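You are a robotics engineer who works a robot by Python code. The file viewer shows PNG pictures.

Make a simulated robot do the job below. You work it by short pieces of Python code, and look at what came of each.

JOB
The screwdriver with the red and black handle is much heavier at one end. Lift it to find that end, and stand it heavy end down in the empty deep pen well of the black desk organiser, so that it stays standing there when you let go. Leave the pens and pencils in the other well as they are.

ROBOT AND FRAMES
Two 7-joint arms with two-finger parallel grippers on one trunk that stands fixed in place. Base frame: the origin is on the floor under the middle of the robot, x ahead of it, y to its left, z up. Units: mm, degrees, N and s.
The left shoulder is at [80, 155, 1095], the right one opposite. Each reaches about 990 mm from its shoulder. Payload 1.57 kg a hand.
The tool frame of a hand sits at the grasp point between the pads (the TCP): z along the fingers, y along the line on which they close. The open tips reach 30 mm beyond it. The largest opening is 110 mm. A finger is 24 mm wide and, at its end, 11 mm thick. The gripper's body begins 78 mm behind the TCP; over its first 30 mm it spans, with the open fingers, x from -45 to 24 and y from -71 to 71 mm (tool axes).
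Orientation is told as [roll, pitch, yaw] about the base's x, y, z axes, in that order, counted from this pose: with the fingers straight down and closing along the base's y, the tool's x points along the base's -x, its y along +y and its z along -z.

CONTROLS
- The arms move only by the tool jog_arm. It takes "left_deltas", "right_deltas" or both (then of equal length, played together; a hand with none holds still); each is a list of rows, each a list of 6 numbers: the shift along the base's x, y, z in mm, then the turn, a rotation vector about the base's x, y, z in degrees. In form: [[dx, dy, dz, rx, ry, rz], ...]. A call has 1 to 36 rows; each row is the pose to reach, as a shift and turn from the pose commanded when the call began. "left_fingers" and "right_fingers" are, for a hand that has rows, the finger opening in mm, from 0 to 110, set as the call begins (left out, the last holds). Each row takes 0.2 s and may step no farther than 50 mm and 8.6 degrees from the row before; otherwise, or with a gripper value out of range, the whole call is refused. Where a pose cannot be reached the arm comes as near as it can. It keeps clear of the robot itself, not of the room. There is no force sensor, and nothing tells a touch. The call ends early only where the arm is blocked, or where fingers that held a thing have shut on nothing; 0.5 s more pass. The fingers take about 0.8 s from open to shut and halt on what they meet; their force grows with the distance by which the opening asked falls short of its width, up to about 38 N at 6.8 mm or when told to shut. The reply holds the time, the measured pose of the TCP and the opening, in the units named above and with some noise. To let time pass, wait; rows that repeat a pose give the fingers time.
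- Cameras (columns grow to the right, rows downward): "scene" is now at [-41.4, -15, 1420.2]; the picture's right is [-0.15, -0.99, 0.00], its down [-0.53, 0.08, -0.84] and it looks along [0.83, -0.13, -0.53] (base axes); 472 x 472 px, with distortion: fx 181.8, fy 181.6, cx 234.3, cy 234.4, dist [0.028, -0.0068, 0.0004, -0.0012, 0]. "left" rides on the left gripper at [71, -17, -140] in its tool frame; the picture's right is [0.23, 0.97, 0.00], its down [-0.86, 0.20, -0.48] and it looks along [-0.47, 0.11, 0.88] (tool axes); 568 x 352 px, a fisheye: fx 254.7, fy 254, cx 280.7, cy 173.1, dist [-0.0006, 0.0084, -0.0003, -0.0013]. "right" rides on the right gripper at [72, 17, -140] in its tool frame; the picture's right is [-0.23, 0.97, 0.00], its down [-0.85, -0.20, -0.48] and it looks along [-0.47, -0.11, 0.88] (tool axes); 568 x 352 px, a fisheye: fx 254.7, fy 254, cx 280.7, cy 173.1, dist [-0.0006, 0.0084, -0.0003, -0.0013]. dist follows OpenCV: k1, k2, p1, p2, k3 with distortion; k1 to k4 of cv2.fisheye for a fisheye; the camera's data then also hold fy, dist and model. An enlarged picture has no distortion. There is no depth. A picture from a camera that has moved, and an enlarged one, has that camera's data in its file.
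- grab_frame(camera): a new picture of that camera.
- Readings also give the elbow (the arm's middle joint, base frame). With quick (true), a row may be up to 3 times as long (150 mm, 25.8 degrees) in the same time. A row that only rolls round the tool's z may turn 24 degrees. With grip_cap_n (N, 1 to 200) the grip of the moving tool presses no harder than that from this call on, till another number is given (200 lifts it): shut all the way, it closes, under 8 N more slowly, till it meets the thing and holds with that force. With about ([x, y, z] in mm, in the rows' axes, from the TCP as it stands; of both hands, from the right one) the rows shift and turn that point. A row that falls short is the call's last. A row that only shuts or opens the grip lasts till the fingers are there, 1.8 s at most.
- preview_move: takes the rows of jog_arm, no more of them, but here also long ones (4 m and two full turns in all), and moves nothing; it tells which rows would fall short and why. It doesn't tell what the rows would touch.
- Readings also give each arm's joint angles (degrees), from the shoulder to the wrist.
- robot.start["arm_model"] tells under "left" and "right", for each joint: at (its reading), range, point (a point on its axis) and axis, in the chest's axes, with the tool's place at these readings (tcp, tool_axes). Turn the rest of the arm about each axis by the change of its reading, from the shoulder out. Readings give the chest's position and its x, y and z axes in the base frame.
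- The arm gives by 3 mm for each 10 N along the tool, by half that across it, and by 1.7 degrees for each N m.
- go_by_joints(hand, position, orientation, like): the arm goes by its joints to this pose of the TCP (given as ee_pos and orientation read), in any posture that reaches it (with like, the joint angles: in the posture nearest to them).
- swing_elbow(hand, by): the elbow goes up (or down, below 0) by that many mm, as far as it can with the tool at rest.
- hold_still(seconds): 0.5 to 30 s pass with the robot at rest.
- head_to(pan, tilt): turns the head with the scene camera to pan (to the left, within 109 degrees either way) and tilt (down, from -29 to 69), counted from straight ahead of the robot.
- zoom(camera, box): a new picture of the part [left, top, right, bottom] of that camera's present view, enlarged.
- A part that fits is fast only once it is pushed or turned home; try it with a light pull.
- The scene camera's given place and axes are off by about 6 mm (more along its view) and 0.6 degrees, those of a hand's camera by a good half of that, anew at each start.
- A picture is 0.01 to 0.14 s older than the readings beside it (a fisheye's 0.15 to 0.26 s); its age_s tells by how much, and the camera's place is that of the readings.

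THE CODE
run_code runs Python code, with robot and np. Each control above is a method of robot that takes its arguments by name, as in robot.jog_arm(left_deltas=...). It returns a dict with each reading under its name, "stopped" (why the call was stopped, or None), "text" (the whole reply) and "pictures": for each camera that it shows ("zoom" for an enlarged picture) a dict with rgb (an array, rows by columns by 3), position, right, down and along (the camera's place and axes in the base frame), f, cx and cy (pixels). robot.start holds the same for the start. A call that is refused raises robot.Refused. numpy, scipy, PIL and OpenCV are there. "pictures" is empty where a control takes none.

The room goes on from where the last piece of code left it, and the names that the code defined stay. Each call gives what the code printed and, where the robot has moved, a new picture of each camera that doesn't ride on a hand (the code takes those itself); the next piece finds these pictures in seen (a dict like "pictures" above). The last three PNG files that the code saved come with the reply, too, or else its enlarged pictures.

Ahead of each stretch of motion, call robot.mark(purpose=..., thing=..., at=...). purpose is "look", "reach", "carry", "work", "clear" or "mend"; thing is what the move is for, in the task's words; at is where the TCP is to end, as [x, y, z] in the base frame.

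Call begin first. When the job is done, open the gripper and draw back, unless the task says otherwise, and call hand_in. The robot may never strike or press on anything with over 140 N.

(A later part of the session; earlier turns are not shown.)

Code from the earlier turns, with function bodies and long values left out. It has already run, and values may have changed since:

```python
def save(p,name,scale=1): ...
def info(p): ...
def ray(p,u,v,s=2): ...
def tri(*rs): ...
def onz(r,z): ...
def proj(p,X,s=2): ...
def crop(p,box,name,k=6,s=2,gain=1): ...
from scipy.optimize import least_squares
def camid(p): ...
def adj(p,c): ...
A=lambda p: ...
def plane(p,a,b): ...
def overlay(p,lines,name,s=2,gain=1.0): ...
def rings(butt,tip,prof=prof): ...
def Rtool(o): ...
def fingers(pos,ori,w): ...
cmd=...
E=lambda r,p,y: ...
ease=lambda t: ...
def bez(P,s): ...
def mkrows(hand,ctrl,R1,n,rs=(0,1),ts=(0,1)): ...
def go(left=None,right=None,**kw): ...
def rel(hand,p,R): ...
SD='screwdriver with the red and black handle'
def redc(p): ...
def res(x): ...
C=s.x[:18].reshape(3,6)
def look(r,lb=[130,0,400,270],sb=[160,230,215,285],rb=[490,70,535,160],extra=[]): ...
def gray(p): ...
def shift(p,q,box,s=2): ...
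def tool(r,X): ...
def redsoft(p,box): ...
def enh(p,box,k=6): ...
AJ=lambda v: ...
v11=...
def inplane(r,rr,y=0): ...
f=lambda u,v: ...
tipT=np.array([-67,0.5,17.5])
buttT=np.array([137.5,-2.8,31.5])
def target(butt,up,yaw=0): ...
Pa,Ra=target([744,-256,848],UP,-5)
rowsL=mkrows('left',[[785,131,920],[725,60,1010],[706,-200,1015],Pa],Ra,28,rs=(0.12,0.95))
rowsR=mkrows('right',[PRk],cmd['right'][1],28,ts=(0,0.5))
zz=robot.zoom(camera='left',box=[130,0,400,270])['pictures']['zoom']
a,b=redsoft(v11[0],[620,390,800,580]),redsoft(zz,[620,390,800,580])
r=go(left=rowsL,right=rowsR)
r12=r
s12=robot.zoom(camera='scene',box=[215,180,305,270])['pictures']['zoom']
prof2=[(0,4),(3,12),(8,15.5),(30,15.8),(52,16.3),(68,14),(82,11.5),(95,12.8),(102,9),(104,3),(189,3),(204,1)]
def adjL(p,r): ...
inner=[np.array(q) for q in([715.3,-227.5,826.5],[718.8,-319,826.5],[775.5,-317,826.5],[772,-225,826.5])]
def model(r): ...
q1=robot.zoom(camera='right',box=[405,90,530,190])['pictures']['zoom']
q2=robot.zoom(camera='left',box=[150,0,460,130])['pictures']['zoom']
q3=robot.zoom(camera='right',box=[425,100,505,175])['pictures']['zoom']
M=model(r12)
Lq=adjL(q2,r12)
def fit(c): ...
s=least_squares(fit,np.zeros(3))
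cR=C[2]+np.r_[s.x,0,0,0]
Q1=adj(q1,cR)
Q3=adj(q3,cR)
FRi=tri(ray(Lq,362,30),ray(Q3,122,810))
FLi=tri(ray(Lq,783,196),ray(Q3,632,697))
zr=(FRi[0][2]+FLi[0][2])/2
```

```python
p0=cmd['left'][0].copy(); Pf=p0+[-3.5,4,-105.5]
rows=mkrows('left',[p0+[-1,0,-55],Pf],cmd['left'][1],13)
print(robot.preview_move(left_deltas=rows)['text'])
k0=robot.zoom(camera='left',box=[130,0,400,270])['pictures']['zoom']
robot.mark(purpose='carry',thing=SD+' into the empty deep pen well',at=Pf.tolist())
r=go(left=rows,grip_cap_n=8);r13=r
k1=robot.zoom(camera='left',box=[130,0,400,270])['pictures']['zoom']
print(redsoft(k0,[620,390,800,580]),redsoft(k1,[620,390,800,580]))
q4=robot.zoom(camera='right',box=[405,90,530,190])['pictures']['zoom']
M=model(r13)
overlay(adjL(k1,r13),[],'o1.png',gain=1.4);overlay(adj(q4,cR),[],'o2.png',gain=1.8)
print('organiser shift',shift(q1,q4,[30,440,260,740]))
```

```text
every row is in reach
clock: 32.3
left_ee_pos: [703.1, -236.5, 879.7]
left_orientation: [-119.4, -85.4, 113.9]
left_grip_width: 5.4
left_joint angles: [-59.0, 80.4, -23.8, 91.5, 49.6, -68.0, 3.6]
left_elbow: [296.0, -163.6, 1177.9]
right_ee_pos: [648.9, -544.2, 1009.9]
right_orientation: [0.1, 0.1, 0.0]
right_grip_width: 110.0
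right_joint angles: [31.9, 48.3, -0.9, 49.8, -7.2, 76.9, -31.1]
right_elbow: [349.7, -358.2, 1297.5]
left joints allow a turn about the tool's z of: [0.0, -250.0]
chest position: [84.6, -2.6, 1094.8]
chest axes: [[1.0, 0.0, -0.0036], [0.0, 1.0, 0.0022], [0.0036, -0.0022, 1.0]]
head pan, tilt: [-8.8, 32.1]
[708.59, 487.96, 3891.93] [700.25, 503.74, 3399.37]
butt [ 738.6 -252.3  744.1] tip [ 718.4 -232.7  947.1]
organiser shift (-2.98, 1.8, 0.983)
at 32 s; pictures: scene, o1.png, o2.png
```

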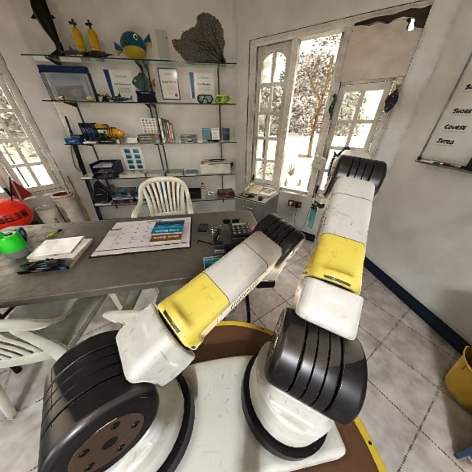

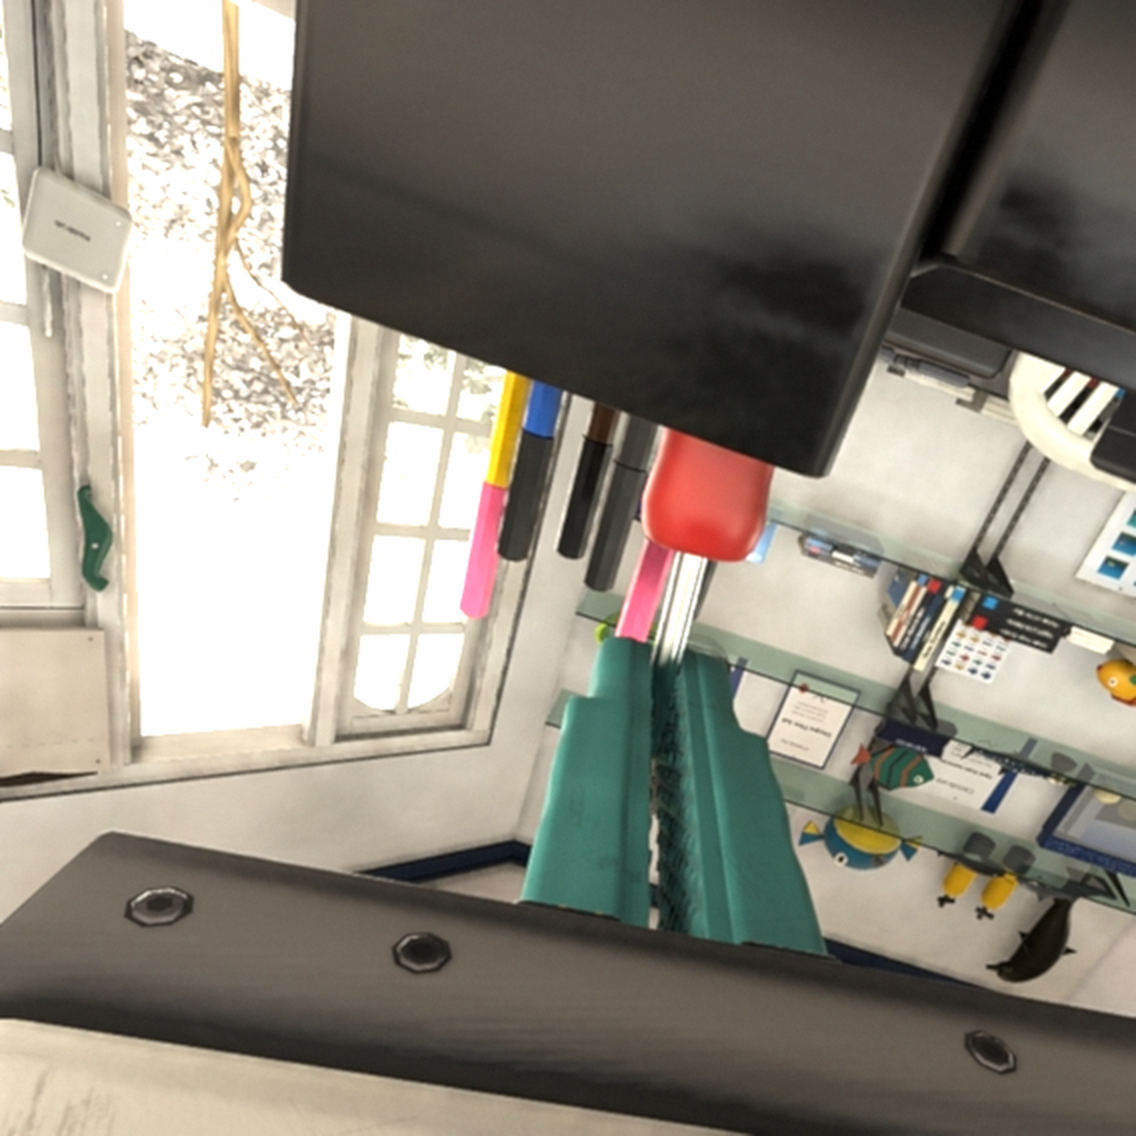

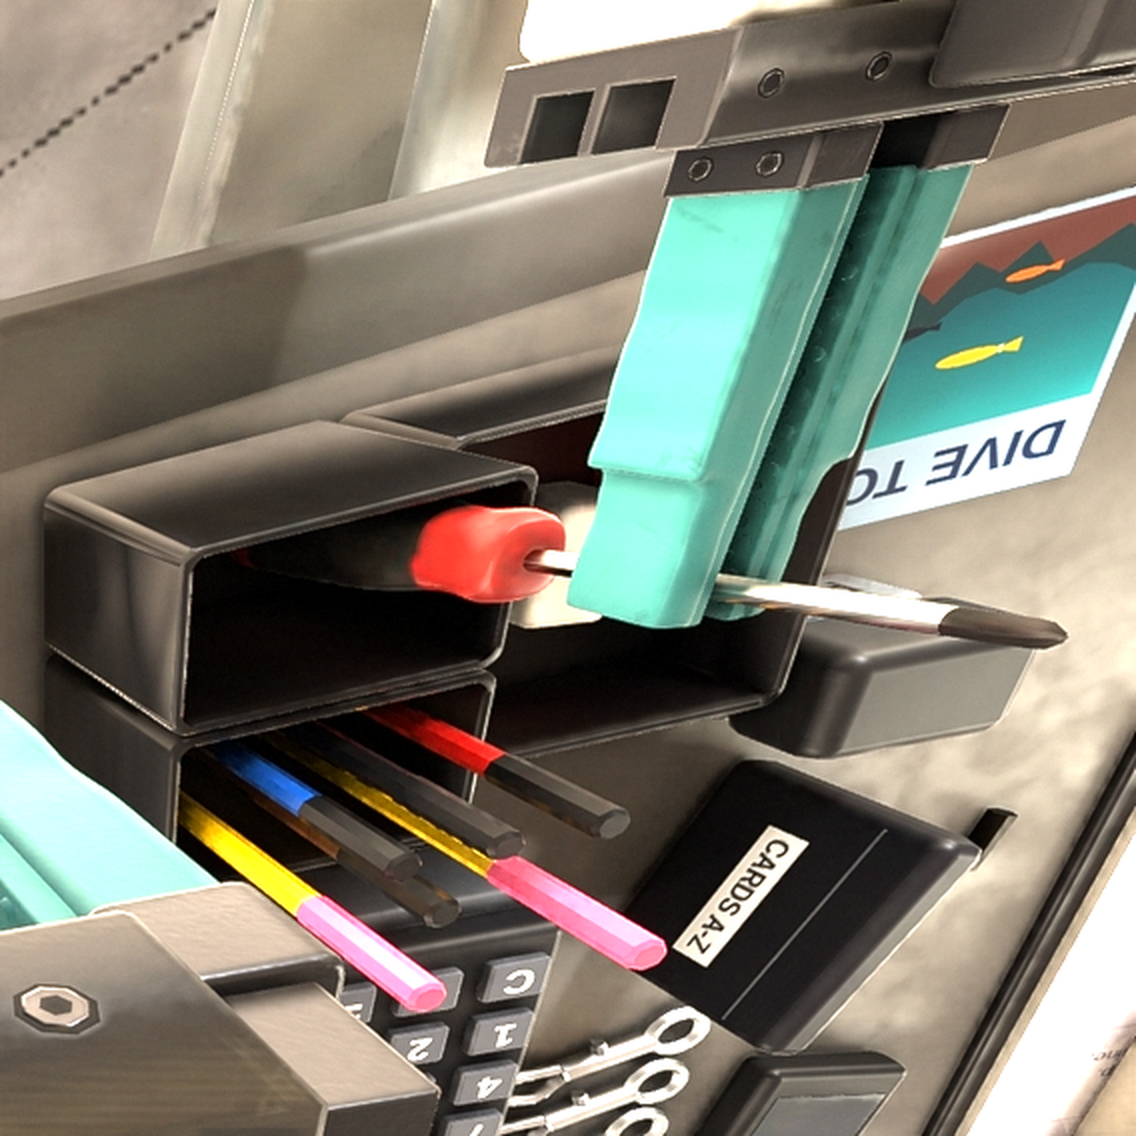

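```python
Pc=cmd['left'][0]+[-95,12,65]
robot.mark(purpose='clear',thing=SD,at=Pc.tolist())
r=go(left=[[0]*6],left_fingers=40,grip_cap_n=200);r14=r
k2=robot.zoom(camera='left',box=[130,0,400,270])['pictures']['zoom']
q5=robot.zoom(camera='right',box=[405,90,530,190])['pictures']['zoom']
overlay(adjL(k2,r14),[],'o1.png',gain=1.4);overlay(adj(q5,cR),[],'o2.png',gain=1.8)
```

```text
clock: 33.0
left_ee_pos: [703.2, -236.3, 879.7]
left_orientation: [-119.0, -85.4, 113.6]
left_grip_width: 40.4
left_joint angles: [-59.0, 80.4, -23.8, 91.5, 49.5, -67.9, 3.6]
left_elbow: [296.0, -163.6, 1177.9]
right_ee_pos: [648.8, -544.2, 1009.9]
right_orientation: [0.1, 0.1, 0.0]
right_grip_width: 110.0
right_joint angles: [31.9, 48.3, -0.9, 49.8, -7.2, 76.9, -31.1]
right_elbow: [349.7, -358.2, 1297.5]
left joints allow a turn about the tool's z of: [0.0, -250.0]
chest position: [84.5, -2.6, 1094.8]
chest axes: [[1.0, 0.0, -0.0035], [0.0, 1.0, 0.0022], [0.0035, -0.0022, 1.0]]
head pan, tilt: [-8.8, 32.1]
at 33 s; pictures: scene, o1.png, o2.png
```

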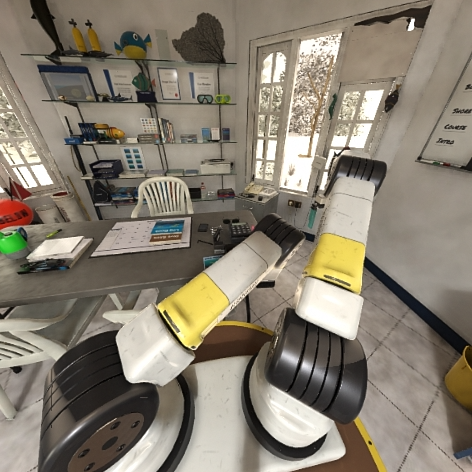

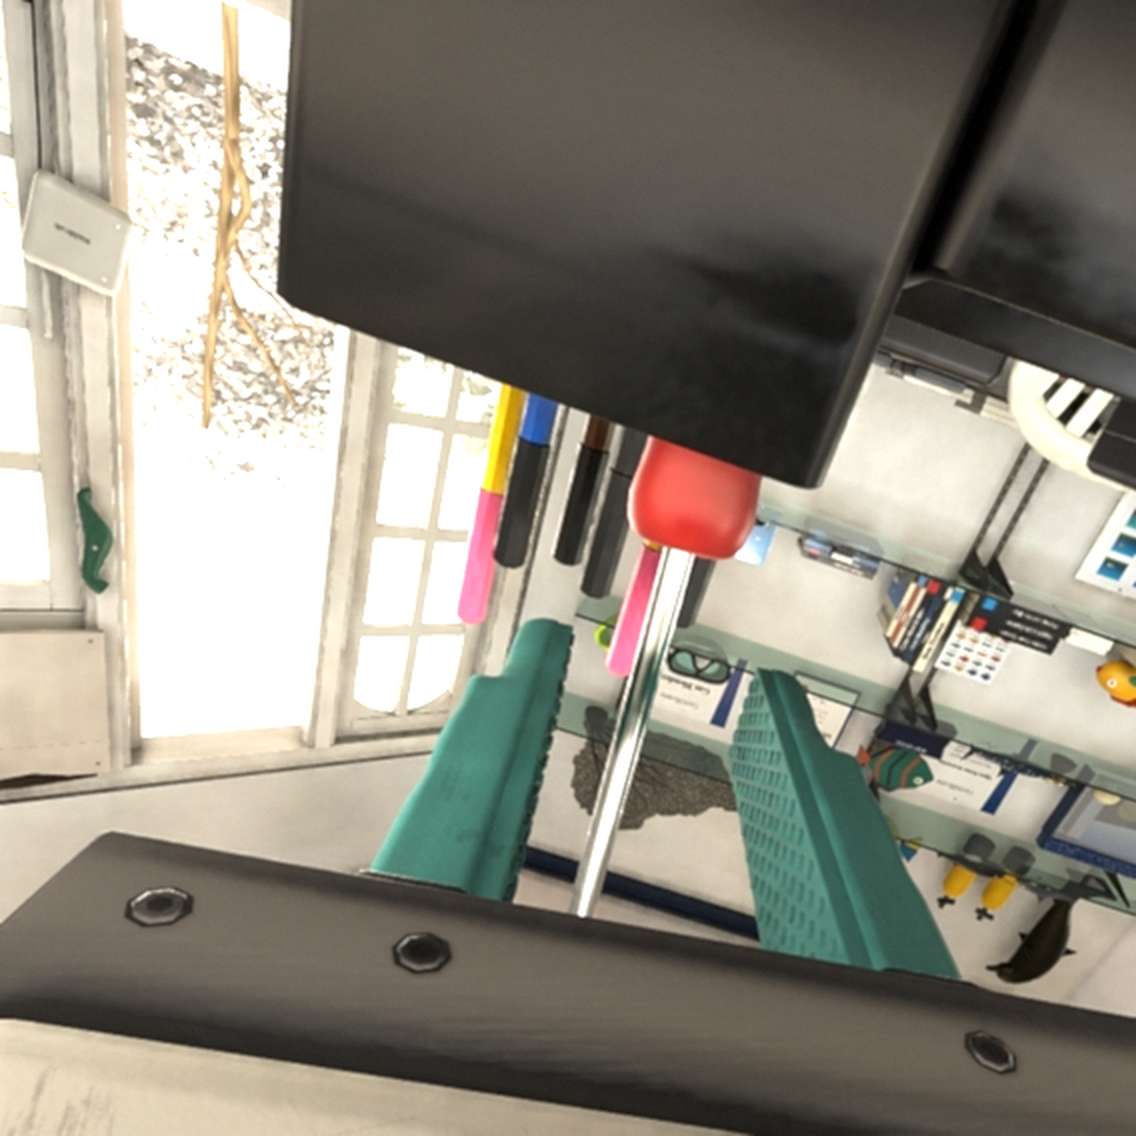

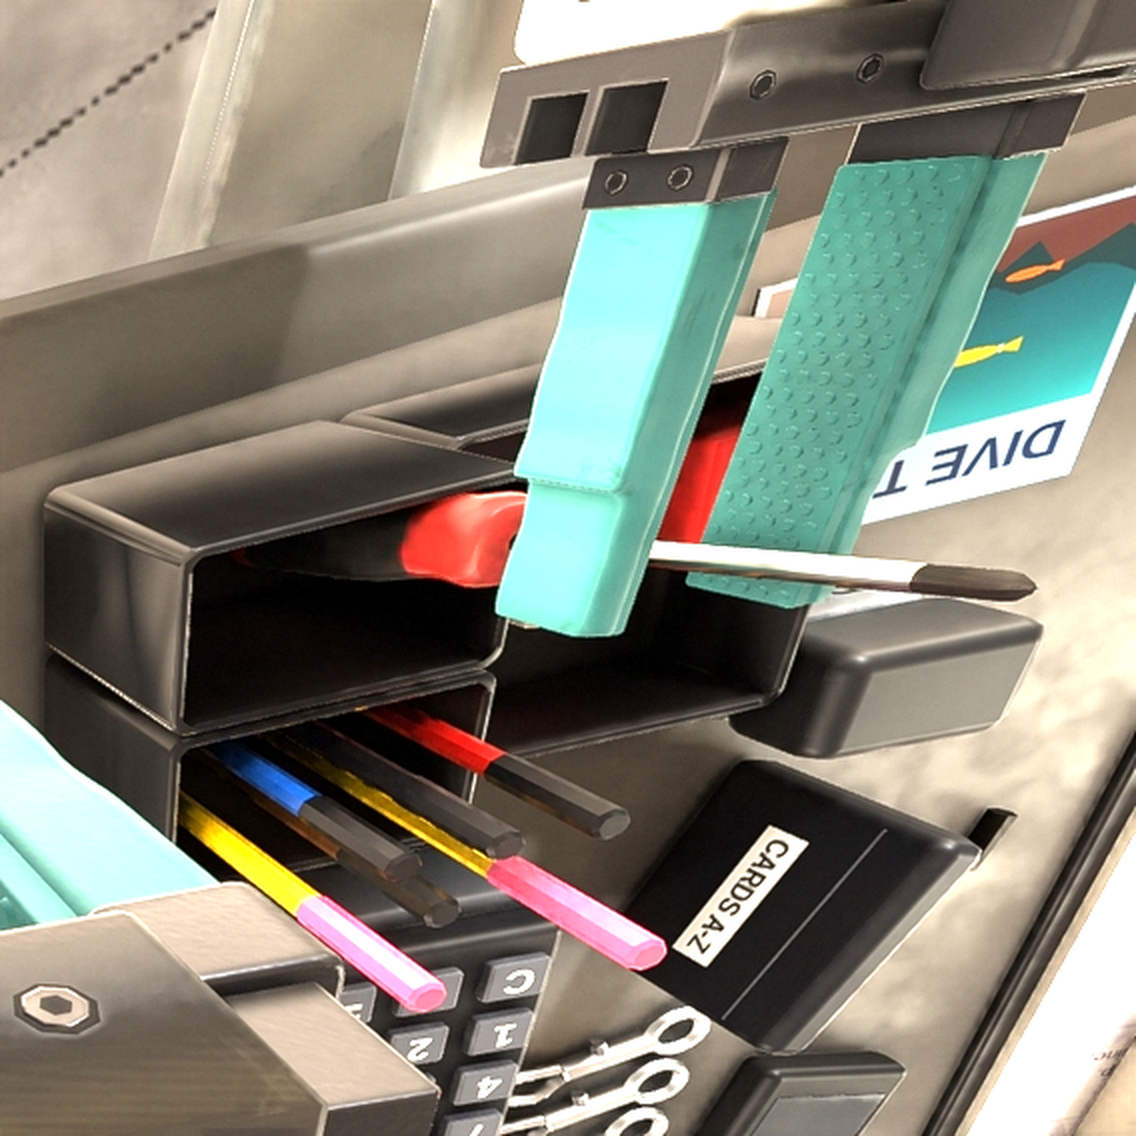

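```python
robot.hold_still(seconds=1)
q6=robot.zoom(camera='right',box=[405,90,530,190])['pictures']['zoom']
sh=shift(q5,q6,[880,550,1050,606]);print('tip shift',sh)
overlay(adj(q6,cR),[],'o1.png',gain=1.8)
p0=cmd['left'][0].copy(); Pc=p0+[-90,30,100]
rows=mkrows('left',[p0+[-85,7,5],Pc],cmd['left'][1],9)
pv=robot.preview_move(left_deltas=rows)['text'];print(pv)
if np.hypot(*sh[:2])<25 and 'every row' in pv:
    robot.mark(purpose='clear',thing=SD,at=Pc.tolist())
    r=go(left=rows,left_fingers=70);r15=r
    q7=robot.zoom(camera='right',box=[405,90,530,190])['pictures']['zoom']
    k3=robot.zoom(camera='left',box=[130,0,400,200])['pictures']['zoom']
    overlay(adj(q7,cR),[],'o1.png',gain=1.8);overlay(adjL(k3,r),[],'o2.png',gain=1.3)
```

```text
tip shift (0.1, 0.06, 0.998)
every row is in reach
clock: 36.2
left_ee_pos: [612.9, -204.9, 978.5]
left_orientation: [-117.9, -85.5, 112.5]
left_grip_width: 70.3
left_joint angles: [-63.2, 61.5, -18.4, 115.7, 48.4, -76.7, 2.5]
left_elbow: [254.7, -134.2, 1298.6]
right_ee_pos: [648.8, -544.2, 1009.8]
right_orientation: [0.1, 0.1, 0.0]
right_grip_width: 110.0
right_joint angles: [31.9, 48.4, -0.9, 49.7, -7.2, 77.0, -31.2]
right_elbow: [349.7, -358.2, 1297.5]
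left joints allow a turn about the tool's z of: [30.0, -270.0]
chest position: [84.2, -2.5, 1094.8]
chest axes: [[1.0, 0.0, -0.0033], [0.0, 1.0, 0.0021], [0.0033, -0.0021, 1.0]]
head pan, tilt: [-8.8, 32.1]
at 36 s; pictures: scene, o1.png, o2.png
```

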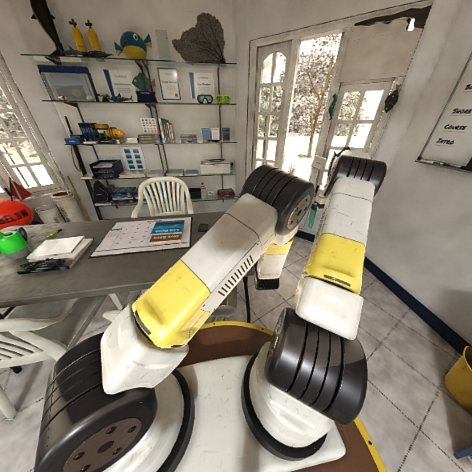

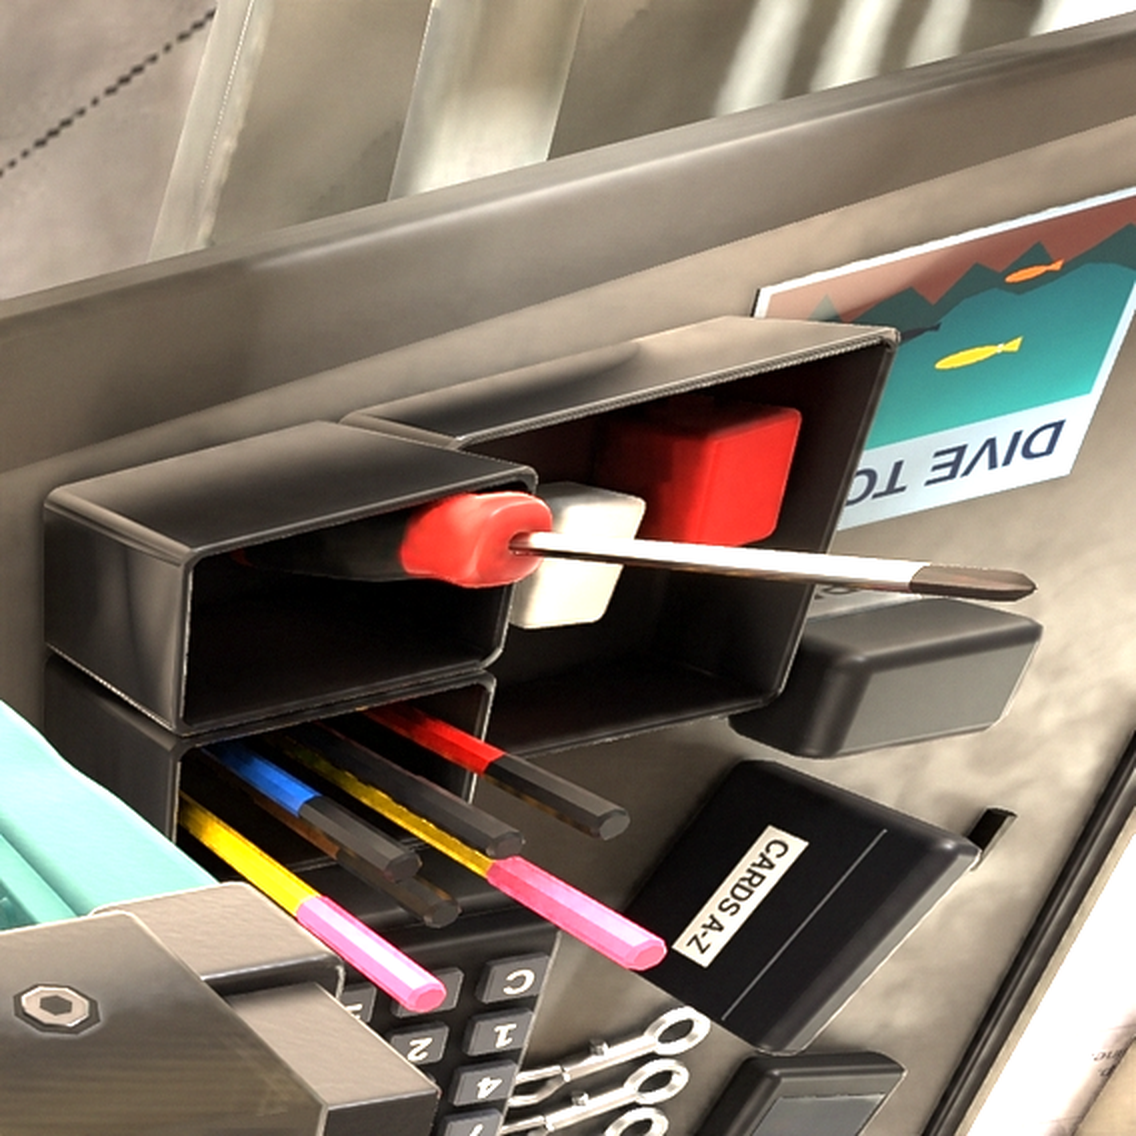

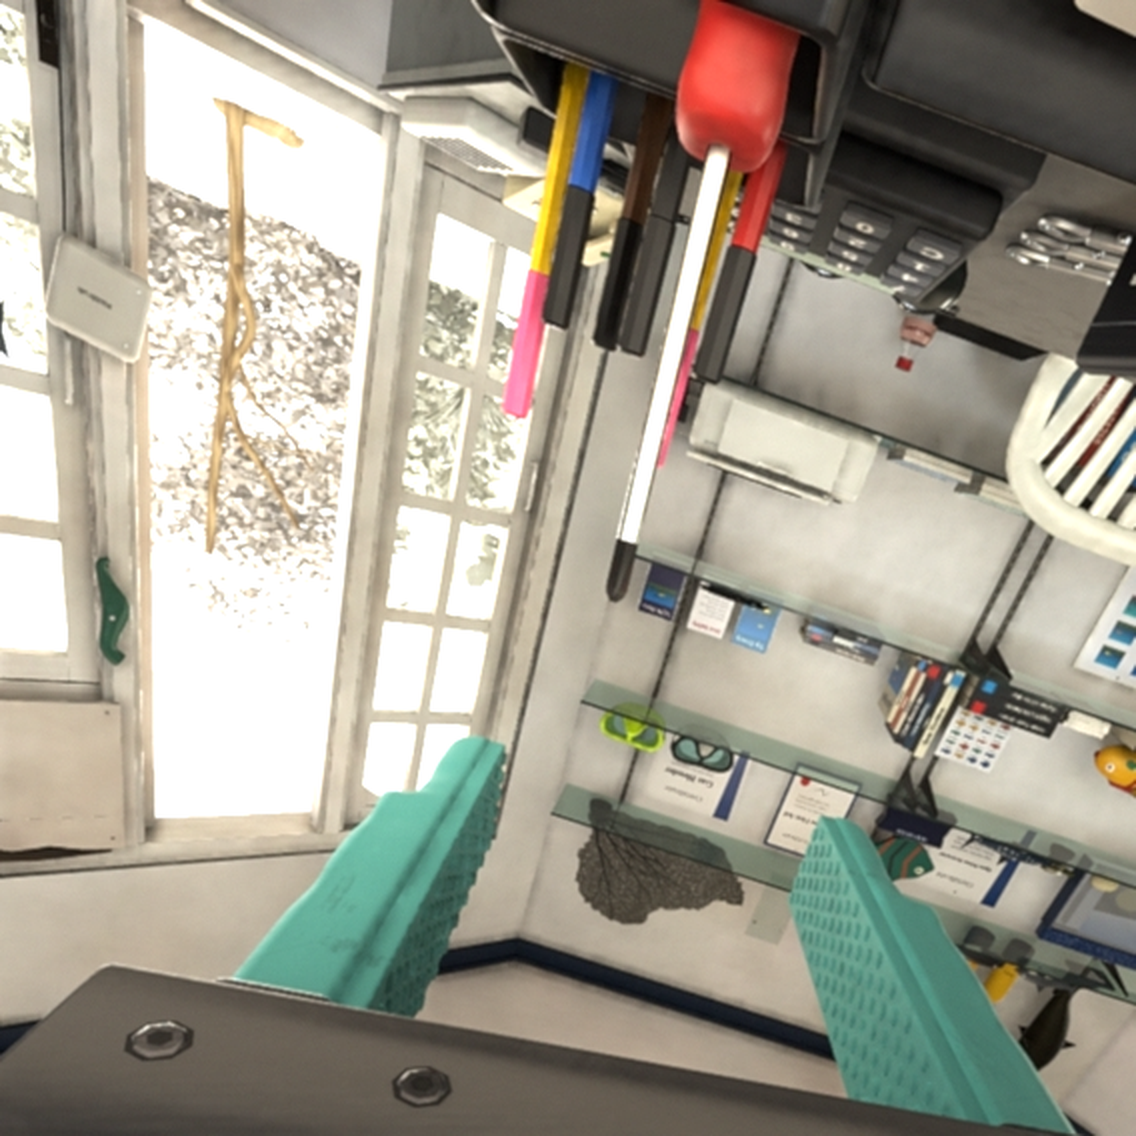

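```python
K=adjL(k3,r15);Q=adj(q7,cR)
t=tri(ray(K,614,600),ray(Q,1034,587));b=tri(ray(K,719,149),ray(Q,520,543));print(t,b)
u=(t[0]-b[0])/np.linalg.norm(t[0]-b[0]);print('lean',np.degrees(np.arccos(u[2])),'butt',t[0]-204*u,'tip in tool',tool(r15,t[0]))
print('tip shift',shift(q6,q7,[880,550,1050,606]))
```

```text
(array([ 708.5, -240. ,  945.7]), [0.8, 0.8]) (array([ 726.6, -245.5,  844.4]), [0.0, 0.0])
lean 10.5516763754861 butt [ 744.2 -250.9  745.2] tip in tool [ 38.1 -23.5  97.2]
tip shift (0.48, 0.3, 0.932)
at 36 s; pictures: none, as the robot has not moved
```

Request:
hand_in()

```text
Handed in.
```

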